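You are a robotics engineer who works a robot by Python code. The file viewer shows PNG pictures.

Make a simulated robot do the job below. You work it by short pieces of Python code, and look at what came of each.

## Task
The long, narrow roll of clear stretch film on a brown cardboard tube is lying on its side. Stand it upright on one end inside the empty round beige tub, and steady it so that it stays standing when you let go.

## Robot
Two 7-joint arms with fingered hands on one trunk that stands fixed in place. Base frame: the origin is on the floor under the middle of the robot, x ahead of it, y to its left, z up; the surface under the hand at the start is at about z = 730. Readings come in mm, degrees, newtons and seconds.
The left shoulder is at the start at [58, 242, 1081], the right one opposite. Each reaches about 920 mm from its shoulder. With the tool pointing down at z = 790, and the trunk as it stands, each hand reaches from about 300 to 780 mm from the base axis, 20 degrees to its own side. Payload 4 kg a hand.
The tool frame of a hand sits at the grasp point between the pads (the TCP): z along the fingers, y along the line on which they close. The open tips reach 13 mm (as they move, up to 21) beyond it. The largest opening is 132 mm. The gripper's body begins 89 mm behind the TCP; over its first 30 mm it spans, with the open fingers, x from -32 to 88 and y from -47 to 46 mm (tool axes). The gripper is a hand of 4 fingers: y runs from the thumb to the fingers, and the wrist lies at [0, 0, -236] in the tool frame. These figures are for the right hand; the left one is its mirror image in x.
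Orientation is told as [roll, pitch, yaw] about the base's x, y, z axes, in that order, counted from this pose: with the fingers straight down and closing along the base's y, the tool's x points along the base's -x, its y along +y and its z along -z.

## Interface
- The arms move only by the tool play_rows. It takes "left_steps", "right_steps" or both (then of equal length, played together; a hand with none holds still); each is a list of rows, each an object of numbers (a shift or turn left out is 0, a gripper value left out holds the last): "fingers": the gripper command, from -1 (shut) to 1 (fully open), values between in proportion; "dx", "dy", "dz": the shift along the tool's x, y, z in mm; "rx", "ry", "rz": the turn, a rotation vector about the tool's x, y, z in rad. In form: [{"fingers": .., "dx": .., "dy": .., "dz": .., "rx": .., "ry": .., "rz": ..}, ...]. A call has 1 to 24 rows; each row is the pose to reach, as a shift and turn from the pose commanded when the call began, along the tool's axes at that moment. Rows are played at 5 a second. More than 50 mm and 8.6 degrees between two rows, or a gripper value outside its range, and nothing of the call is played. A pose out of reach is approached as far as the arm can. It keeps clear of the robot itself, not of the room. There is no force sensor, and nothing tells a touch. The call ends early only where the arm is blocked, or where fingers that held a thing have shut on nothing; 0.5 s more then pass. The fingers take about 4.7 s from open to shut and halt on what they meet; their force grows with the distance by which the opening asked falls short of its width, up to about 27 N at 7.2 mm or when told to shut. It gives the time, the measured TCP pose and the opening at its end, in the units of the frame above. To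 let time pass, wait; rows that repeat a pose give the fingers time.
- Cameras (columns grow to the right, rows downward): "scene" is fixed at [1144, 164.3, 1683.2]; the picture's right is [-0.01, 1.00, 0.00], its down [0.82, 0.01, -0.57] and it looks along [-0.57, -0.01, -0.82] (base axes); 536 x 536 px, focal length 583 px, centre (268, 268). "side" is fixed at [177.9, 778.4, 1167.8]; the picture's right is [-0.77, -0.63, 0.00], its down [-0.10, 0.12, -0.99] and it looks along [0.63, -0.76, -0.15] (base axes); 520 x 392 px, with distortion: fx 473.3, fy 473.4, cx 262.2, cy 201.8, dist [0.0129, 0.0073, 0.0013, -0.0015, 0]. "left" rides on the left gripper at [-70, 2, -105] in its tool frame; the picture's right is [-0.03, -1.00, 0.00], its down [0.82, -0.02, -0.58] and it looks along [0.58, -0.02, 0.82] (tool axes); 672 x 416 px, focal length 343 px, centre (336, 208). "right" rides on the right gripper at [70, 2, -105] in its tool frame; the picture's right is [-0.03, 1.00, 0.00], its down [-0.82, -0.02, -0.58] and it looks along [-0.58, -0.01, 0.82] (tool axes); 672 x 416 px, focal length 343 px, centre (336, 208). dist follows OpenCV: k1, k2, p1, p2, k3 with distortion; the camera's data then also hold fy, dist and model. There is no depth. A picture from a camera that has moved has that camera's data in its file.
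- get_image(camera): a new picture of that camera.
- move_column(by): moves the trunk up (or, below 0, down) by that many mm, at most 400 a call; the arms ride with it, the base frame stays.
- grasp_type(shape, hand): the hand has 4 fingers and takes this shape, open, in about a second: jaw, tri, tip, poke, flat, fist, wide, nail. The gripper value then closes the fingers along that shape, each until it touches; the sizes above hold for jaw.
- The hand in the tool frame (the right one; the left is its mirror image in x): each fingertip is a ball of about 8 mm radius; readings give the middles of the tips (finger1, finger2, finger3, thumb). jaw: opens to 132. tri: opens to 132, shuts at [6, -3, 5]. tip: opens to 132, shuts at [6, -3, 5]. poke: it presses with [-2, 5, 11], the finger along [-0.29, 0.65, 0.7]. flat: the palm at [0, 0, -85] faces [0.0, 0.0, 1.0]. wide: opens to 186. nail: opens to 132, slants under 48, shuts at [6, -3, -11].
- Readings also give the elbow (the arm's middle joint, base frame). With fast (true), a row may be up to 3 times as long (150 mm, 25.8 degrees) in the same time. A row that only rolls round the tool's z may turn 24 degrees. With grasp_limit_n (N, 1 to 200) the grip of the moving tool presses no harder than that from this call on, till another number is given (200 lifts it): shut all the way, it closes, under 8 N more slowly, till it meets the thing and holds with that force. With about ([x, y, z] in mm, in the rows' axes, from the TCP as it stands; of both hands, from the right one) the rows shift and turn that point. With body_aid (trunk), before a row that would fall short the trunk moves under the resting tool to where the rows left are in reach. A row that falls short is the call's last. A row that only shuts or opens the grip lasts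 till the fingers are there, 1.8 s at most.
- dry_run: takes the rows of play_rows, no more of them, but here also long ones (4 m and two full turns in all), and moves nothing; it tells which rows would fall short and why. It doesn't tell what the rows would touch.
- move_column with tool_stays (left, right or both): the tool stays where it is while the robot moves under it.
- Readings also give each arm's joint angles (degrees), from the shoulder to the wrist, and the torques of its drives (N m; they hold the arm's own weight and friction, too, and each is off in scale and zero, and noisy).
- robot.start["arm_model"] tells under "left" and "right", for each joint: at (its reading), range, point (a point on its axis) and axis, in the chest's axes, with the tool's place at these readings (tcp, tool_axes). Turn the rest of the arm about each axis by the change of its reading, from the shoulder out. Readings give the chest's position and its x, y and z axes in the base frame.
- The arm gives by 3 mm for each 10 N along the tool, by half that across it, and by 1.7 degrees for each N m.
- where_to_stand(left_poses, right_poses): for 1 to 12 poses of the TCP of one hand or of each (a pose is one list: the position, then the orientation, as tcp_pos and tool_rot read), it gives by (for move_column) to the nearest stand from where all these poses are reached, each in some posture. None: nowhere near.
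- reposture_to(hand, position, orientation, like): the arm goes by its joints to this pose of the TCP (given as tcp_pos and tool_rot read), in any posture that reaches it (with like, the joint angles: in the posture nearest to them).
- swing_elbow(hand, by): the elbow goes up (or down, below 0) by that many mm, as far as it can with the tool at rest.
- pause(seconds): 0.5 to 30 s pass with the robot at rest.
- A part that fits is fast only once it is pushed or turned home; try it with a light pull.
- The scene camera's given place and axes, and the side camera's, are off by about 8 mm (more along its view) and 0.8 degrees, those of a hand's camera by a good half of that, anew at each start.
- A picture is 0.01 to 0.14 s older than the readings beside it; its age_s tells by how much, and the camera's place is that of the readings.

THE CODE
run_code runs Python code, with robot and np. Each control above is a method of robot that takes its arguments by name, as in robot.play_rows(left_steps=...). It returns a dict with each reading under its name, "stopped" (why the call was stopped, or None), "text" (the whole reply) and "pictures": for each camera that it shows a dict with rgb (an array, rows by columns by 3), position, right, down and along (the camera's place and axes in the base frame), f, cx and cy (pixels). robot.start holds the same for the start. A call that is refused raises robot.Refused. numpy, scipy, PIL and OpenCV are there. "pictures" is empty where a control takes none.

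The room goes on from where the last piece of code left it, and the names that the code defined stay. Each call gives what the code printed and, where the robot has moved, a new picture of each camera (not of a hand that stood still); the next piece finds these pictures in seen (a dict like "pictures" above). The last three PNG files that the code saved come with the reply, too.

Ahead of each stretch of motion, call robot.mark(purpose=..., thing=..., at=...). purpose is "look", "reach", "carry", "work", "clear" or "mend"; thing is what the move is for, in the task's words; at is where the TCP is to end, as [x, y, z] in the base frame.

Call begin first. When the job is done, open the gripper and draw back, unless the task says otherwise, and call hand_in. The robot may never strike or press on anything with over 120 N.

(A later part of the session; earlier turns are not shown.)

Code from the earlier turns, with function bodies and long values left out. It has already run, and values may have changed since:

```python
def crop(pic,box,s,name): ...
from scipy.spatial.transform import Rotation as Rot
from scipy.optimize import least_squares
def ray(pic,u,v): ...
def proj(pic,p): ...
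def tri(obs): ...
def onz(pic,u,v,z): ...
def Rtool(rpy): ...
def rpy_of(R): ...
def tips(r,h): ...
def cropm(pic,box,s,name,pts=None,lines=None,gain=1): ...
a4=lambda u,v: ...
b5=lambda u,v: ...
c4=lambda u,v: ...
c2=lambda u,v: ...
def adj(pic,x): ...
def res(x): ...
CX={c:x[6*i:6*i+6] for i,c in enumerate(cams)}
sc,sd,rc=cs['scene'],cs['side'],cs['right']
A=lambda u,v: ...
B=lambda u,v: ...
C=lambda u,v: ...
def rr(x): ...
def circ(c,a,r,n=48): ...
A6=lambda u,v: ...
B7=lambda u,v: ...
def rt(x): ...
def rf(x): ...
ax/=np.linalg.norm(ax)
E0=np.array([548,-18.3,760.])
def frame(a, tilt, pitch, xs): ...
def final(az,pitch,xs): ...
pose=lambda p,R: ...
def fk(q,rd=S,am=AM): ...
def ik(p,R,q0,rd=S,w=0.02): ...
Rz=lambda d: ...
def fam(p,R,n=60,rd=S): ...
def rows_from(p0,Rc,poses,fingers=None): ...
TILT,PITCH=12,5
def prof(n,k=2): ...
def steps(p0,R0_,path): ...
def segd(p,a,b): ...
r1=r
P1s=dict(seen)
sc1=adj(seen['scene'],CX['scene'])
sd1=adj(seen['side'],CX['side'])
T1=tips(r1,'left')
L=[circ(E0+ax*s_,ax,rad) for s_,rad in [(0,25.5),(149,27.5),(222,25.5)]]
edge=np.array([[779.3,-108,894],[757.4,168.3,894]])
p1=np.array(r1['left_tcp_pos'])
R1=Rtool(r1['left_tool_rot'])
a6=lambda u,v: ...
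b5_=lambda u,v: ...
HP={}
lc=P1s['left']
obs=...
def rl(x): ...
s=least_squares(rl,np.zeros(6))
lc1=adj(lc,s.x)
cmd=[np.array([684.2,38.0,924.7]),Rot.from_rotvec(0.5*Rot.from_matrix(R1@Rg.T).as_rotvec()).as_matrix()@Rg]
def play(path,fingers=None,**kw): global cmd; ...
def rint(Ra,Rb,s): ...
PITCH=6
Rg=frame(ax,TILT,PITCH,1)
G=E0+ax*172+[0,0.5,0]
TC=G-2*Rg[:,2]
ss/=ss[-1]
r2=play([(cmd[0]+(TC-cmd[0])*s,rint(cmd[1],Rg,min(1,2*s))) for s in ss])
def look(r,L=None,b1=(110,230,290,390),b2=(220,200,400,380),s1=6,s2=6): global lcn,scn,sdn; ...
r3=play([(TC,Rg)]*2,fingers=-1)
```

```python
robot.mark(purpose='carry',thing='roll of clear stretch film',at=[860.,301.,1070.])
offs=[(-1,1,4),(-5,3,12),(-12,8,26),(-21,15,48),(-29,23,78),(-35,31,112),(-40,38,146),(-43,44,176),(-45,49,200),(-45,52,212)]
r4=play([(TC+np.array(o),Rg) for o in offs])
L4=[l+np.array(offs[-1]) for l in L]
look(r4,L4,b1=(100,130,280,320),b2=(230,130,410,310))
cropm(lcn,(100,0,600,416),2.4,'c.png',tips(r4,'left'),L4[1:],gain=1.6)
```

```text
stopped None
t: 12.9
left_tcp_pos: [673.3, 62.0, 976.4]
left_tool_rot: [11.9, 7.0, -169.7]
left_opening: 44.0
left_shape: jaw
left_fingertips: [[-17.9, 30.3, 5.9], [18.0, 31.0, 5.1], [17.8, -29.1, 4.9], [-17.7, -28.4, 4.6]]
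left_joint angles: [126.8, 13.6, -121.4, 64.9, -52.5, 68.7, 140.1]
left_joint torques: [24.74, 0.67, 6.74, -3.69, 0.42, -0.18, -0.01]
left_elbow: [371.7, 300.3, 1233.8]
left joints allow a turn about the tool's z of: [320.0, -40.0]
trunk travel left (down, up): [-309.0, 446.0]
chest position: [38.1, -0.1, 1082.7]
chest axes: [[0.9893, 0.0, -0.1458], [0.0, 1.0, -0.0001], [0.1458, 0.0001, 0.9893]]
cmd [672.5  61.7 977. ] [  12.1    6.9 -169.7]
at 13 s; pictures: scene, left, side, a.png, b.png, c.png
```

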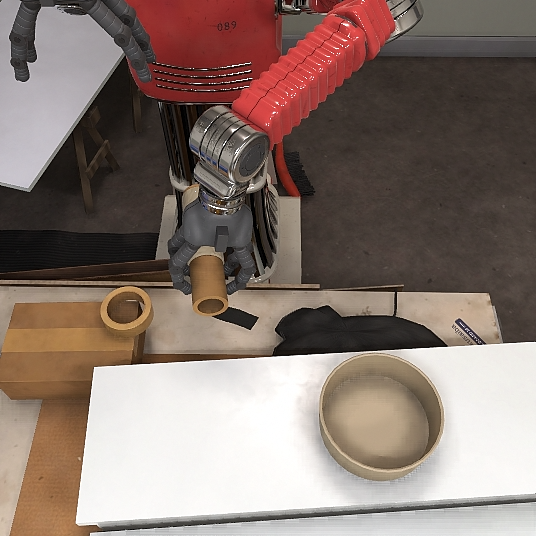

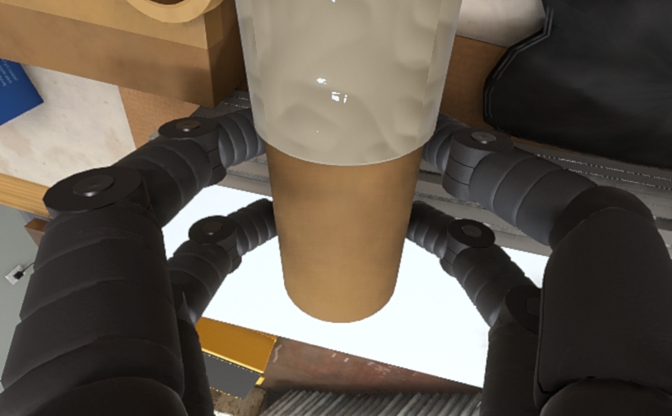

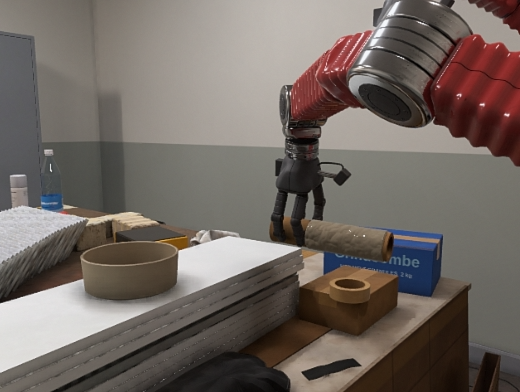

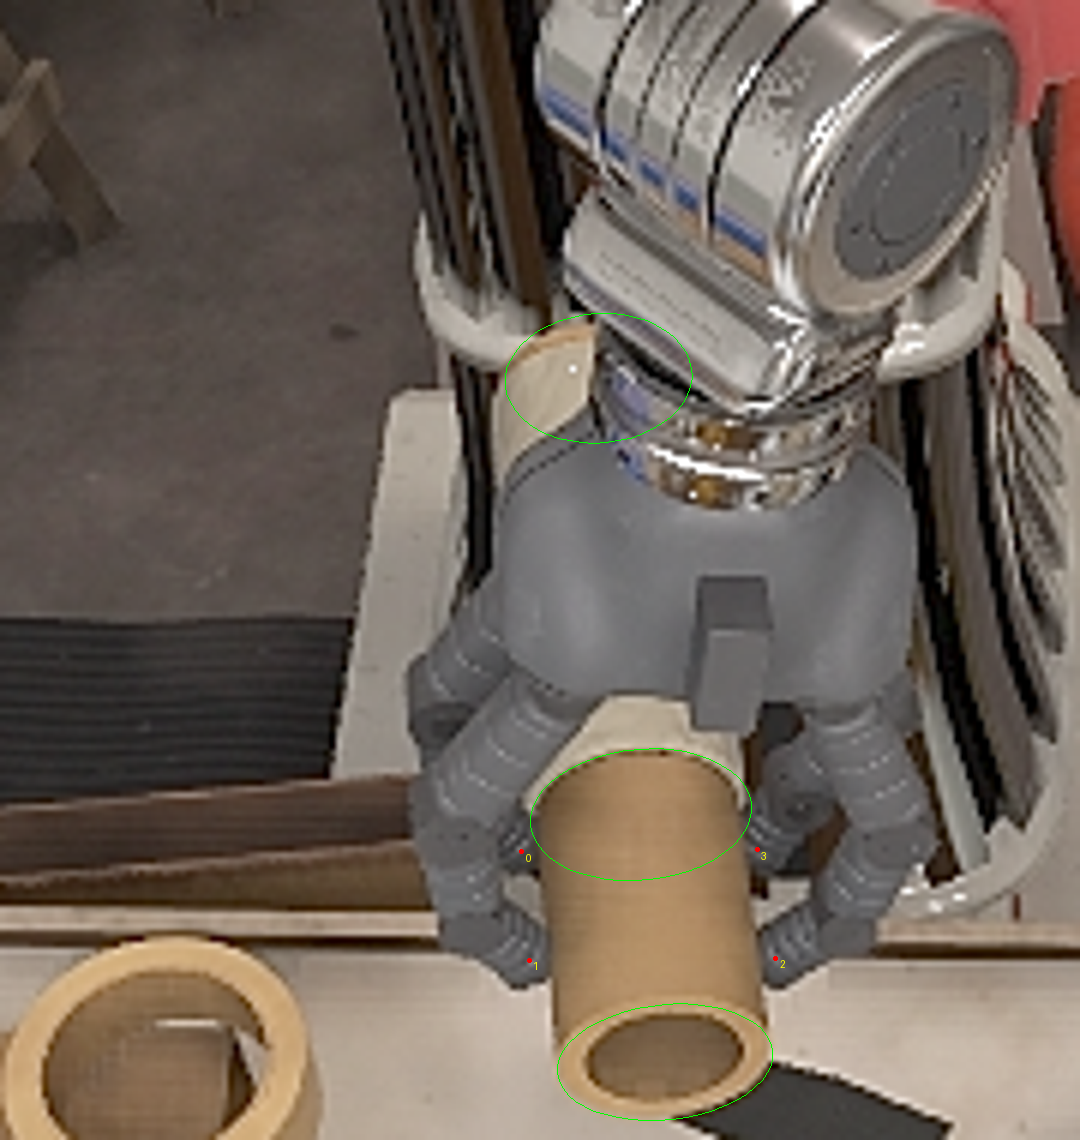

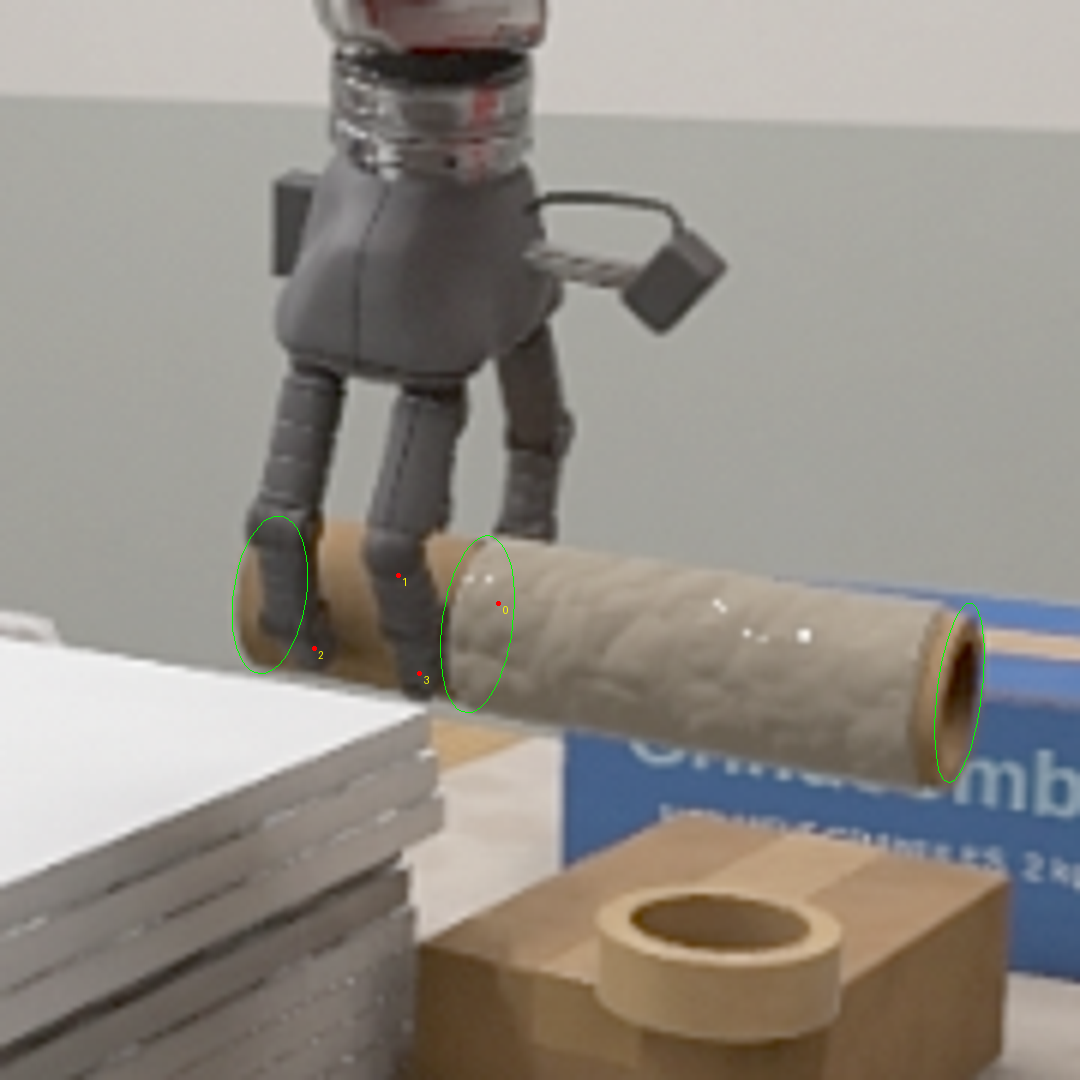

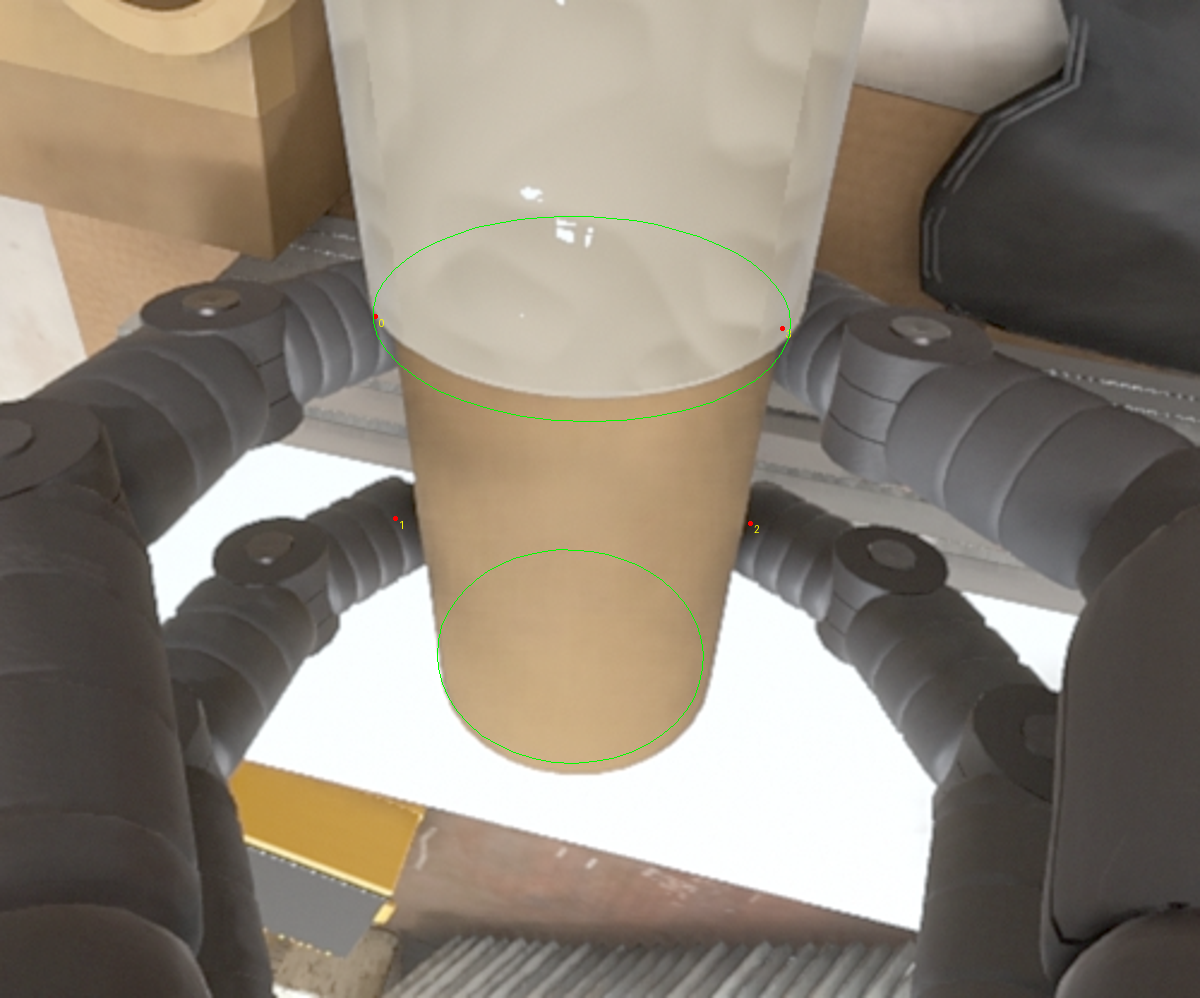

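```python
Etool=Rg.T@(E0+[1,0,-1.5]-TC);Ftool=Rg.T@(E0+222*ax-TC)
atool=(Ftool-Etool)/np.linalg.norm(Ftool-Etool);print(Etool,Ftool,np.degrees(np.arcsin(atool[2])))
Rf=final(0,5.5,1)
TUB=np.array([861.,301.,898.])
Fh=TUB+[0,0,102]-Rf@Etool
qa,_=ik(cmd[0],cmd[1],np.array(r4['left_joint angles']),r4)
qb,e=ik(Fh,Rf,np.array([118,38,-118,72,-25,-35,40.]),r4);print(qa,qb,e)
ss=prof(22,4)
cp=[]
for s in ss:
    q=qa+(qb-qa)*s;p,R,J=fk(q,r4);R=Rot.from_matrix(R).as_matrix();cp.append((p,R))
    c=circ(p+R@Etool,R@atool,27.5);print(p,p+R@Etool,'low',round(c[:,2].min()),'tubdist',round(np.linalg.norm(c[:,:2]-TUB[:2],axis=1).min()),q[4:])
cp[-1]=(Fh,Rf)
print(steps(cmd[0],cmd[1],cp))
print(robot.dry_run(left_steps=rows_from(cmd[0],cmd[1],cp+[(Fh-[0,0,105],Rf),(Fh-[130,0,70],Rf)]))['text'])
```

```text
[-170.4    0.3  -14.3] [49.6  0.5  7.3] 5.606781408139408
[ 126.4   13.5 -121.4   64.3  -52.4   68.8  139.8] [ 125.7   37.  -126.2   76.1   -3.1  -33.9   30.7] 0.006472483339695852
[674.7  59.5 977.8] [505.9  33.9 969.8] low 942 tubdist 432 [-51.8  67.6 138.6]
[679.2  55.1 979.6] [509.9  34.3 968.3] low 941 tubdist 428 [-50.7  65.3 136.1]
[686.1  48.9 983.2] [516.6  34.7 965.9] low 938 tubdist 421 [-49.1  61.9 132.5]
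[695.7  41.8 989.2] [527.   34.9 962.5] low 935 tubdist 411 [-46.9  57.4 127.6]
[708.3  34.8 998.8] [542.2  34.7 958.4] low 932 tubdist 397 [-44.2  51.6 121.6]
[ 721.6   30.3 1010.3] [559.9  34.3 954.8] low 929 tubdist 383 [-41.4  45.9 115.5]
[ 735.4   28.6 1023.4] [580.1  34.  952.1] low 927 tubdist 367 [-38.7  40.2 109.5]
[ 749.5   30.1 1037.7] [602.5  34.5 950.6] low 927 tubdist 349 [-35.9  34.5 103.4]
[ 763.9   34.9 1053. ] [627.1  36.3 950.6] low 928 tubdist 330 [-33.2  28.8  97.4]
[ 778.4   43.2 1068.7] [653.4  40.3 952.1] low 932 tubdist 309 [-30.5  23.1  91.3]
[ 792.5   55.1 1084.4] [680.9  47.1 955.2] low 937 tubdist 286 [-27.7  17.4  85.2]
[ 806.1   70.6 1099.9] [709.2  57.4 959.7] low 944 tubdist 261 [-25.   11.7  79.2]
[ 818.9   89.7 1114.6] [737.4  71.8 965.4] low 952 tubdist 234 [-22.2   6.   73.1]
[ 830.6  112.1 1128.1] [764.8  90.9 971.8] low 960 tubdist 205 [-19.5   0.3  67.1]
[ 840.7  137.7 1140.3] [790.6 114.8 978.5] low 969 tubdist 172 [-16.8  -5.4  61. ]
[ 849.1  166.2 1150.7] [813.6 143.7 985. ] low 978 tubdist 137 [-14.  -11.1  54.9]
[ 855.4  197.2 1159.1] [833.1 177.3 990.8] low 986 tubdist 100 [-11.3 -16.8  48.9]
[ 859.3  230.4 1165.4] [848.  215.3 995.5] low 992 tubdist 59 [ -8.5 -22.5  42.8]
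[ 860.5  258.2 1168.7] [856.1 248.2 998.1] low 996 tubdist 26 [ -6.4 -27.1  38. ]
[ 860.2  279.6 1170.3] [859.7 274.2 999.4] low 999 tubdist 2 [ -4.7 -30.5  34.3]
[ 859.4  294.  1170.8] [860.8 292.  999.9] low 1000 tubdist 18 [ -3.6 -32.8  31.9]
[ 858.9  301.3 1170.9] [ 861.  301. 1000.] low 1000 tubdist 27 [ -3.1 -33.9  30.7]
[34.  7.]
every row is in reach
left fingertips at the last pose, as now bent (base frame): [[735.0, 271.0, 1083.0], [732.0, 271.0, 1119.0], [732.0, 331.0, 1119.0], [735.0, 330.0, 1083.0]]
at 13 s; pictures: scene, side
```

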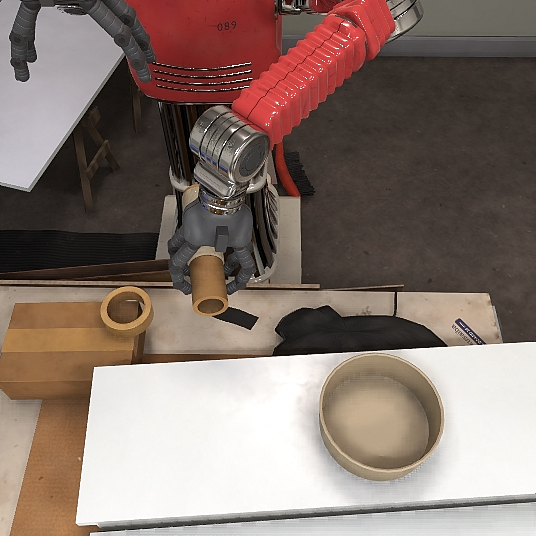

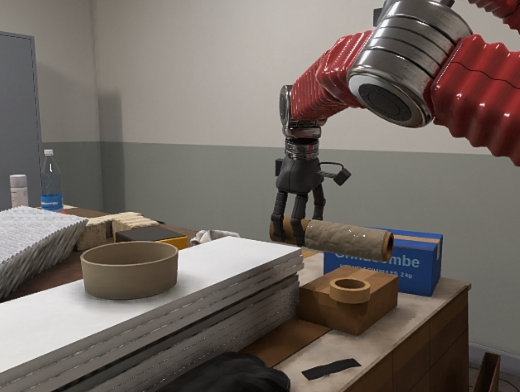

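```python
r5=play(cp)
def model(r):
    p=np.array(r['left_tcp_pos']);R=Rtool(r['left_tool_rot'])
    return [circ(p+R@(Etool+atool*s_),R@atool,rad) for s_,rad in [(0,25.5),(147,28),(221,25.5)]]+[circ([861,301,954.7],[0,0,1],79)]
look(r5,model(r5),b1=(290,240,500,490),b2=(60,100,280,320),s1=5,s2=5)
```

```text
stopped None
t: 17.9
left_tcp_pos: [857.6, 302.0, 1170.0]
left_tool_rot: [175.3, 84.7, -4.8]
left_opening: 44.0
left_shape: jaw
left_fingertips: [[-17.9, 30.3, 5.9], [18.0, 31.0, 5.1], [17.8, -29.1, 4.9], [-17.7, -28.4, 4.6]]
left_joint angles: [134.7, 30.5, -144.3, 76.9, -5.4, -34.8, 49.3]
left_joint torques: [23.03, -3.89, 7.34, -5.32, -0.64, -1.0, -0.01]
left_elbow: [327.3, 407.4, 1246.0]
left joints allow a turn about the tool's z of: [220.0, -310.0]
trunk travel left (down, up): [-309.0, 446.0]
chest position: [38.8, 0.4, 1081.7]
chest axes: [[0.9892, -0.0001, -0.1468], [0.0, 1.0, -0.0001], [0.1468, 0.0001, 0.9892]]
cmd [ 858.9  301.3 1170.9] [180.   84.5   0. ]
at 18 s; pictures: scene, left, side, a.png, b.png
```

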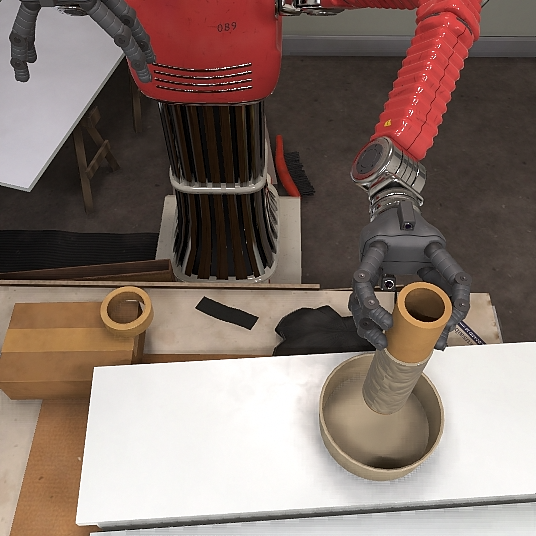

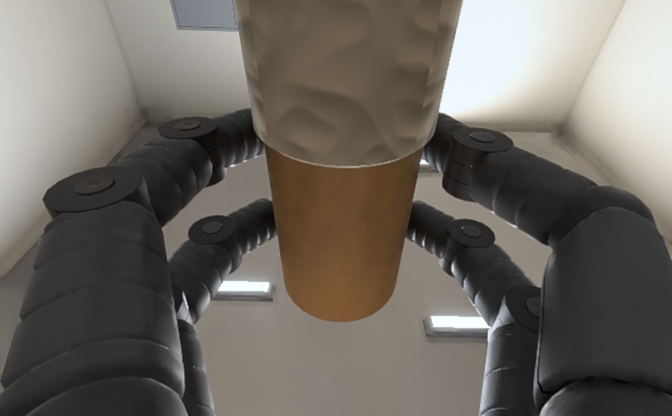

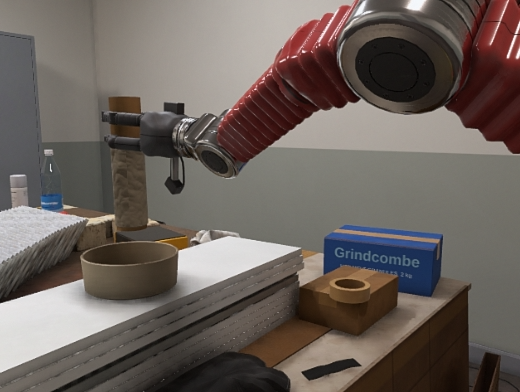

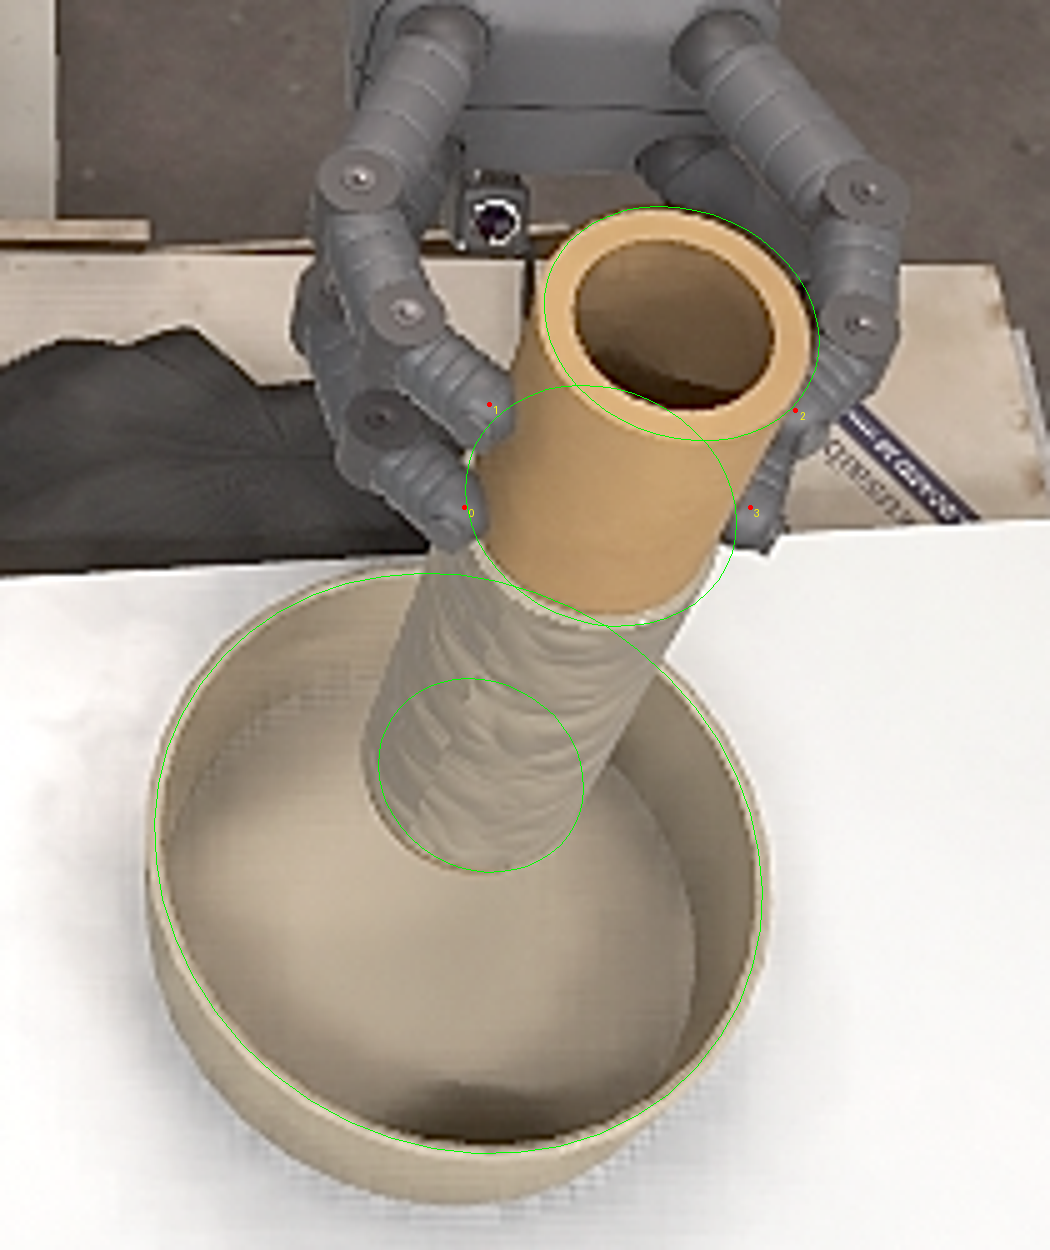

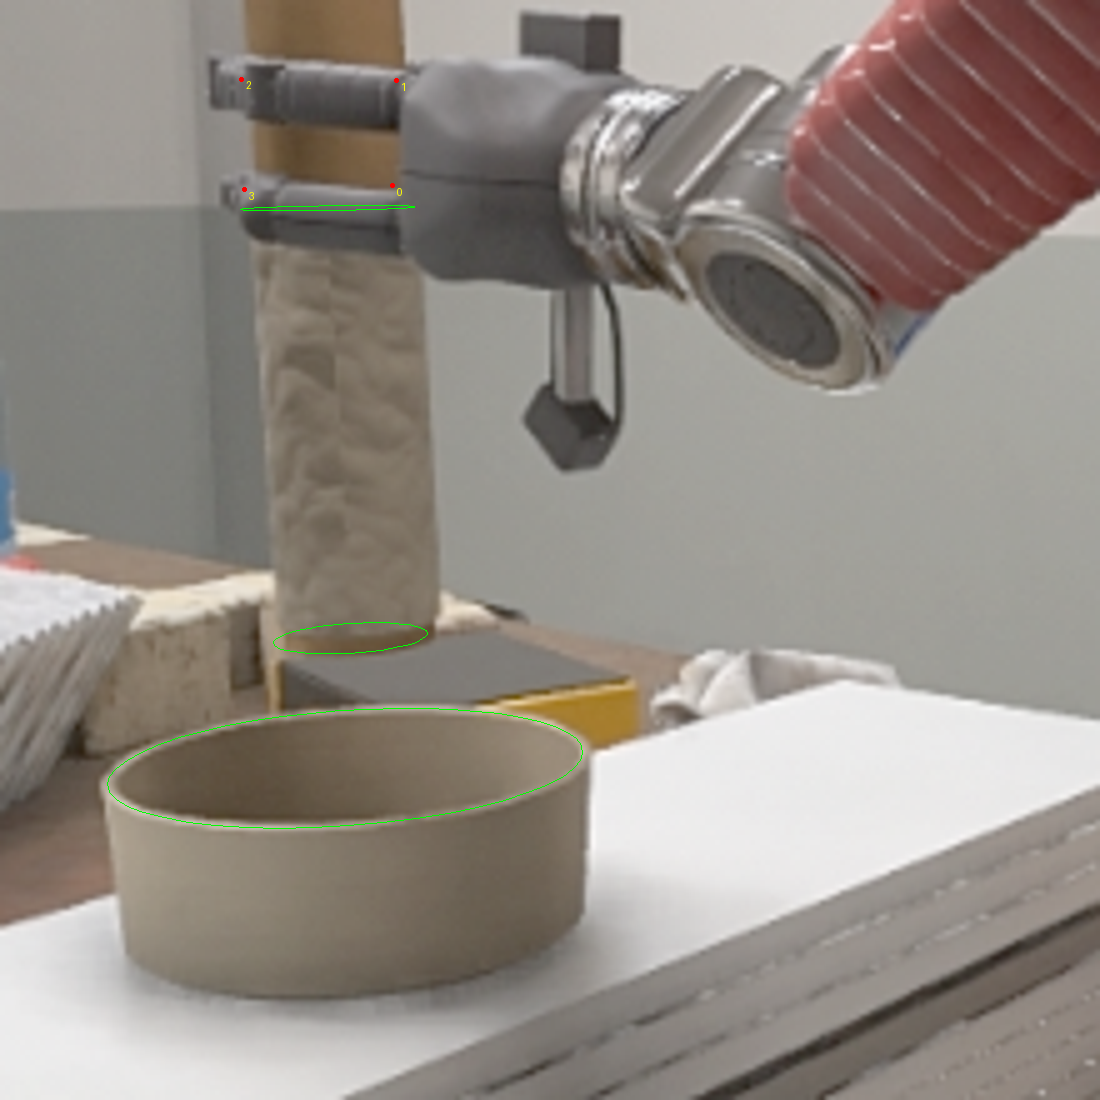

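```python
cropm(sdn,(90,85,170,245),8,'b.png',gain=1.6)
cropm(scn,(350,270,470,425),8,'a.png',gain=1.3)
```

```text
at 18 s; pictures: b.png, a.png
```

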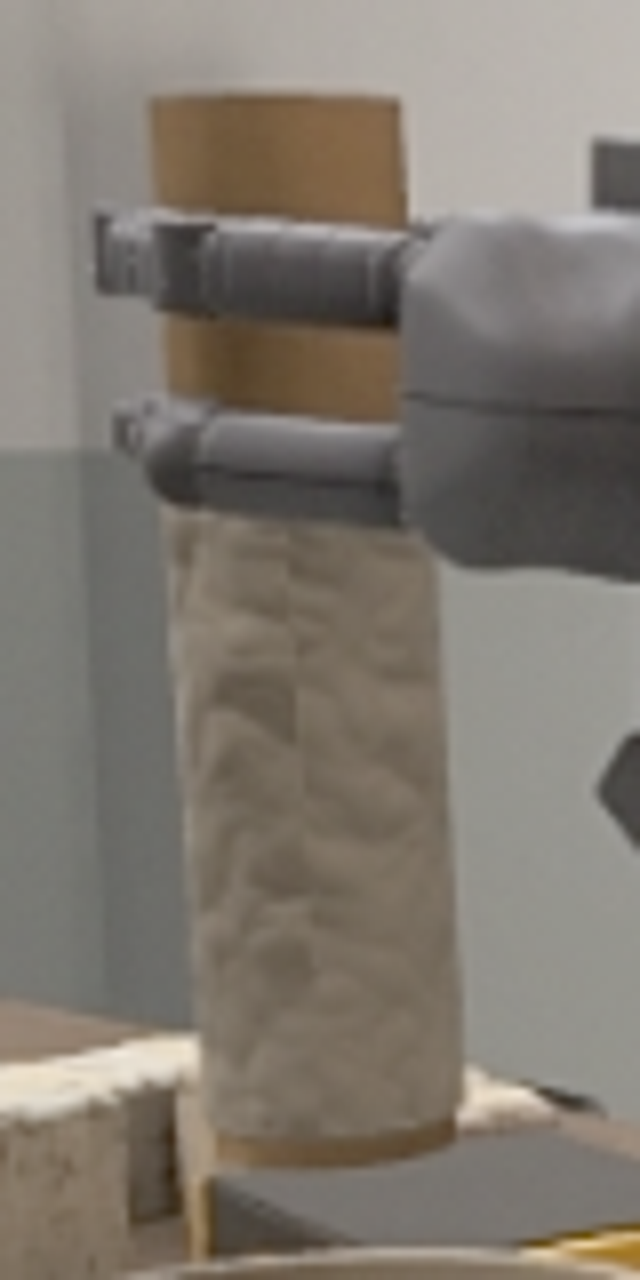

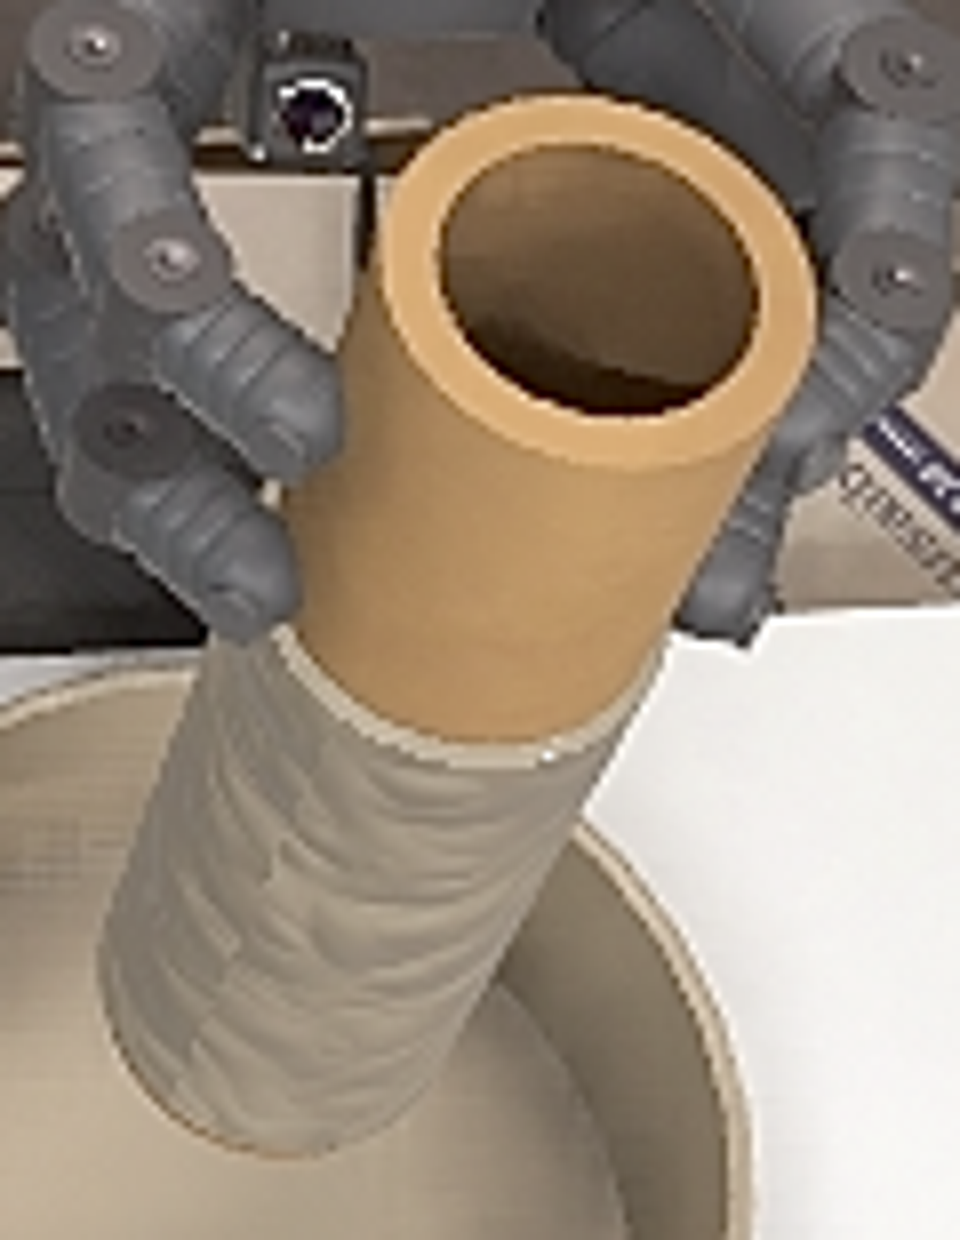

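```python
a8=lambda u,v:(scn,350+u/8,270+v/8);b8=lambda u,v:(sdn,90+u/8,85+v/8)
top,e=tri([a8(599,279),b8(275,100)]);print(top,e)
silF=[a8(208,640),a8(150,790),a8(100,940),a8(665,660),a8(585,810),a8(440,1055),b8(163,530),b8(180,780),b8(200,1020),b8(440,580),b8(453,830),b8(465,1060)]
silT=[b8(150,105),b8(157,200),b8(400,105),b8(406,210),a8(372,250),a8(340,350),a8(770,430),a8(690,580)]
def rr(x):
    p=np.array([x[0],x[1],1000]);a=np.array([x[2],x[3],1]);a/=np.linalg.norm(a);out=[]
    for sl,rad in((silF,x[4]),(silT,x[5])):
        for s in sl:
            o,d=ray(*s);n=np.cross(a,d);n/=np.linalg.norm(n);out.append(abs((p-o)@n)-rad)
    return out
s=least_squares(rr,[860,300,0,0,28,25]);print(s.x.round(4).tolist(),np.degrees(s.x[2:4]),s.fun)
def rb(z): return [np.linalg.norm(onz(*o,z[0])[:2]-s.x[:2])-s.x[5] for o in [b8(300,1168),b8(380,1163),b8(250,1165)]]
print('bottom z',least_squares(rb,[1000]).x)
print('stack top near tub: ',tri([(sc,535,342),(sd,0,297)]))
for uv in [(0,372),(100,331),(200,290)]: print(onz(sd,*uv,894))
cropm(sd,(0,230,320,392),4,'b.png',lines=[np.array([[779.3,-108,894],[757.4,168.3,894],[743,350,894],[726.5,556,894]]),circ([861,301,894],[0,0,1],75),circ([861,301,898],[0,0,1],76)])
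cropm(sc,(300,330,460,500),6,'a.png',lines=[circ([861,301,894],[0,0,1],75),circ([861,301,898],[0,0,1],74.5)])
```

```text
[ 859.8  300.7 1218.3] [0.4, 0.4]
[855.8966, 298.412, 0.0105, 0.0145, 27.4456, 24.9581] [0.6 0.8] [ 0.1  0.4 -0.4  0.3  0.7 -0.3  0.1  0.  -0.7  0.1 -0.1 -0.2 -0.6 -0.7
  0.   0.   0.3 -0.3  0.5  0.7]
bottom z [998.7]
stack top near tub:  (array([767.3, 536.3, 963. ]), [14.7, 14.7])
[729.9 572.5 894. ]
[738.8 440.3 894. ]
[752.8 240.  894. ]
at 18 s; pictures: b.png, a.png
```

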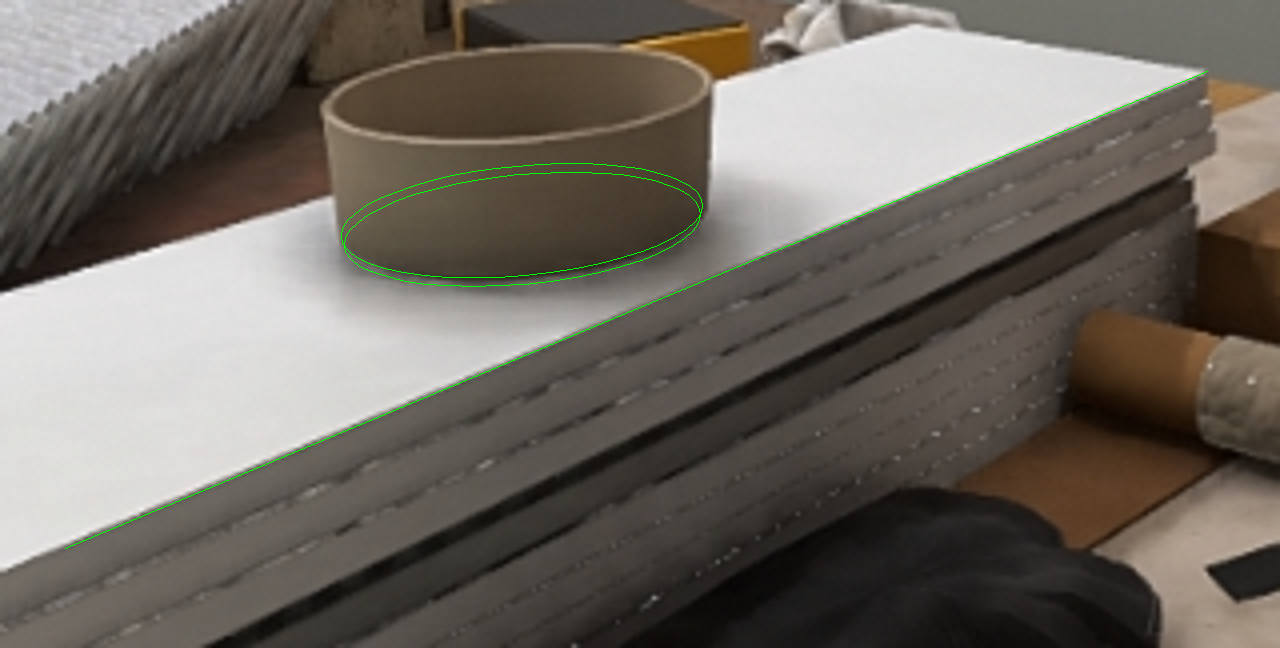

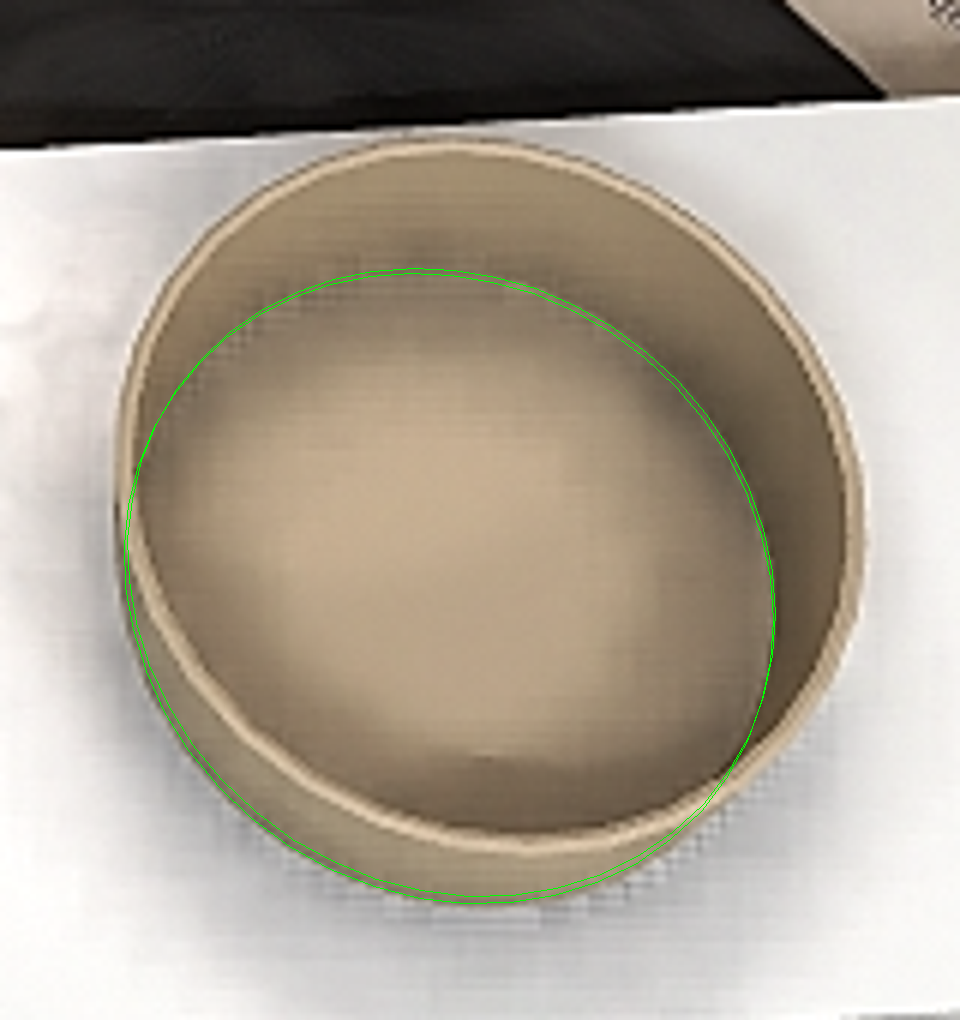

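```python
Bt=np.array([856.,298.5,998.7])
Etool=cmd[1].T@(Bt-cmd[0])
Rf2=Rot.from_rotvec(np.radians([0.65,-0.65,0])).as_matrix()@cmd[1]
Fd=np.array([859.,300.5,897.5])-Rf2@Etool
ss=np.cumsum([6,13,18,19,16,12,8,4,2.5,1.5,1.2]);ss/=ss[-1]
dp=[(cmd[0]+(Fd-cmd[0])*np.array([min(1,1.3*s),min(1,1.3*s),s]),rint(cmd[1],Rf2,min(1,1.3*s))) for s in ss]
t=robot.dry_run(left_steps=rows_from(cmd[0],cmd[1],dp))['text'];print(t)
if t.startswith('every'):
    r6=play(dp)
    Lm=[circ([859,300.5,z],[0,0,1],rad) for z,rad in [(897.5,25),(897.5+219.6,25)]]+[circ([861,301,954.7],[0,0,1],79)]
    look(r6,Lm,b1=(290,260,490,490),b2=(60,130,280,320),s1=5,s2=5)
```

```text
every row is in reach
left fingertips at the last pose, as now bent (base frame): [[866.0, 271.0, 1052.0], [862.0, 271.0, 1087.0], [862.0, 331.0, 1088.0], [866.0, 330.0, 1052.0]]
stopped None
t: 20.4
left_tcp_pos: [860.2, 301.6, 1069.2]
left_tool_rot: [-174.5, 83.9, 5.5]
left_opening: 44.0
left_shape: jaw
left_fingertips: [[-17.9, 30.3, 5.9], [18.0, 31.0, 5.1], [17.8, -29.1, 4.9], [-17.7, -28.4, 4.6]]
left_joint angles: [114.0, 38.7, -122.5, 77.3, -17.5, -40.2, 38.2]
left_joint torques: [23.74, -2.48, 8.53, -2.81, -0.73, -0.86, -0.01]
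left_elbow: [348.5, 441.9, 1142.6]
left joints allow a turn about the tool's z of: [230.0, -320.0]
trunk travel left (down, up): [-309.0, 446.0]
chest position: [38.8, 0.4, 1081.6]
chest axes: [[0.9891, -0.0001, -0.1469], [0.0, 1.0, -0.0001], [0.1469, 0.0001, 0.9891]]
cmd [ 859.9  301.4 1069.8] [-174.    83.8    6. ]
at 20 s; pictures: scene, left, side, a.png, b.png
```

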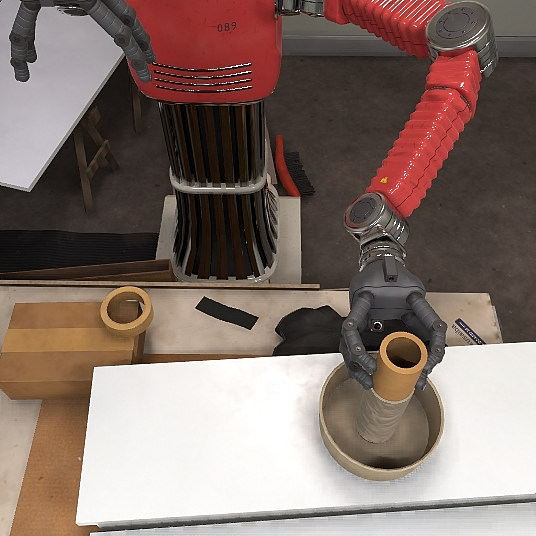

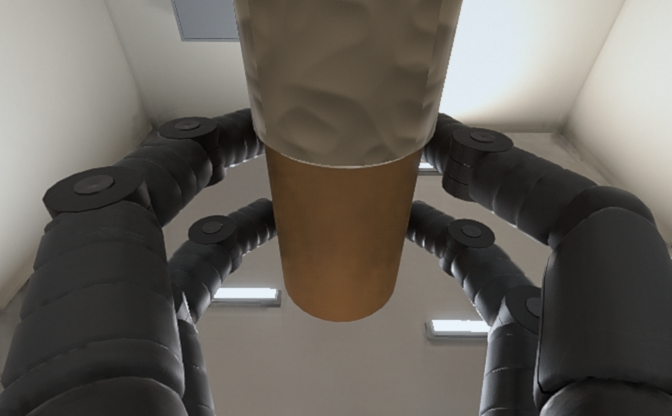

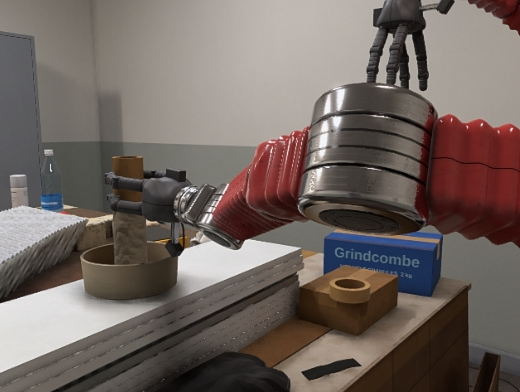

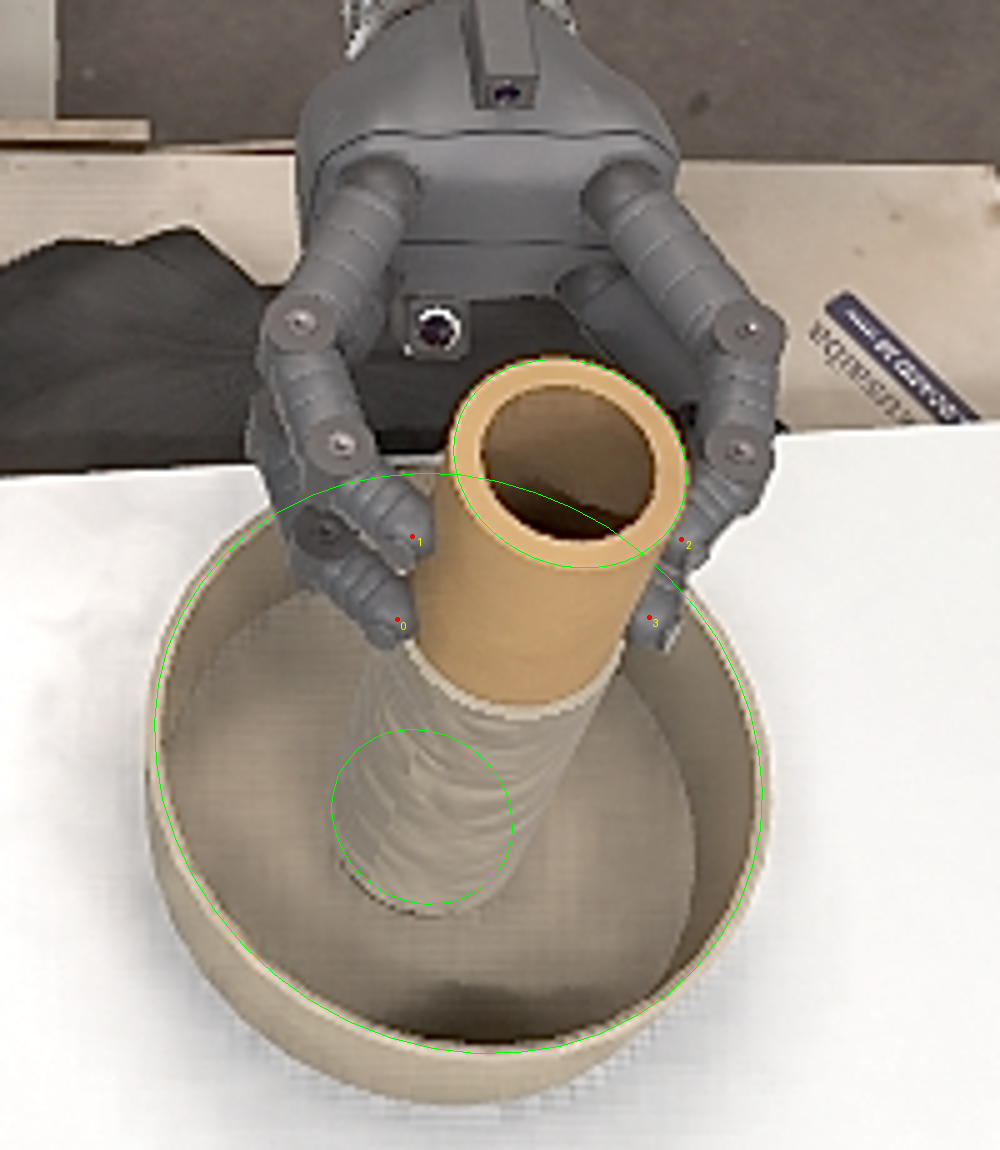

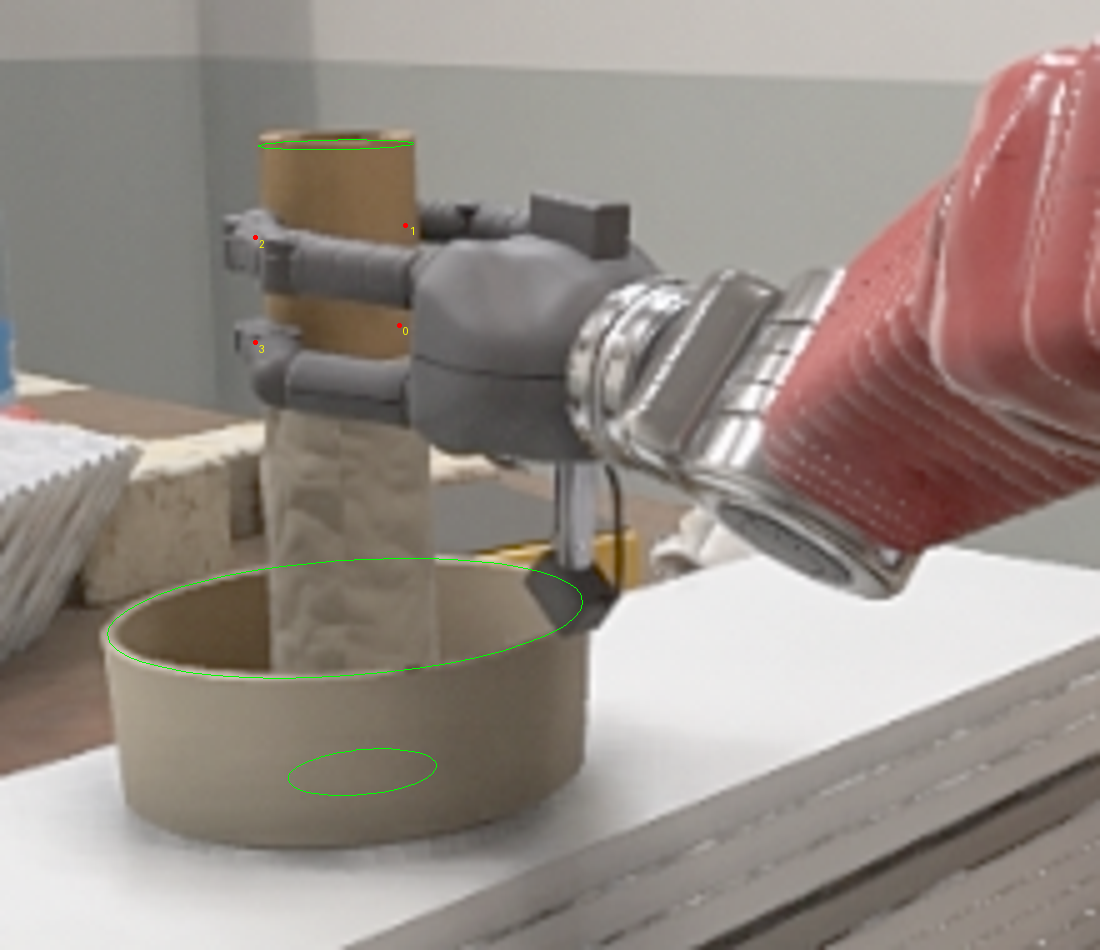

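```python
def Jz(r,ptool):
    q=np.array(r['left_joint angles']);p,R,_=fk(q,r);z0=(p+R@ptool)[2];o=[]
    for i in range(7):
        q2=q.copy();q2[i]+=0.01;p,R,_=fk(q2,r);o.append(((p+R@ptool)[2]-z0)/np.radians(0.01)/1000)
    return np.array(o)
np.set_printoptions(precision=3)
com=np.array([-70,0,-4.])
for n,r in dict(r1=r1,r2=r2,r4=r4,r5=r5,r6=r6).items():
    print(n,r['left_joint torques'][4:],Jz(r,np.array([0,0,-191.]))[4:],Jz(r,com)[4:])
np.set_printoptions(precision=1)
lc6=lcn
cropm(scn,(345,400,415,460),14,'a.png',gain=1.)
cropm(sdn,(95,145,165,275),9,'b.png',gain=1.6)
```

```text
r1 [0.27, -0.18, -0.04] [ 0.002 -0.01   0.   ] [ 0.063 -0.006  0.014]
r2 [0.26, -0.18, -0.06] [ 0.003 -0.01   0.   ] [ 0.06  -0.004  0.014]
r4 [0.42, -0.18, -0.01] [ 0.002 -0.011  0.   ] [ 0.062 -0.011  0.014]
r5 [-0.64, -1.0, -0.01] [-0.017 -0.034  0.   ] [-0.089 -0.179  0.   ]
r6 [-0.73, -0.86, -0.01] [-0.023 -0.028  0.   ] [-0.12  -0.15  -0.001]
at 20 s; pictures: a.png, b.png
```

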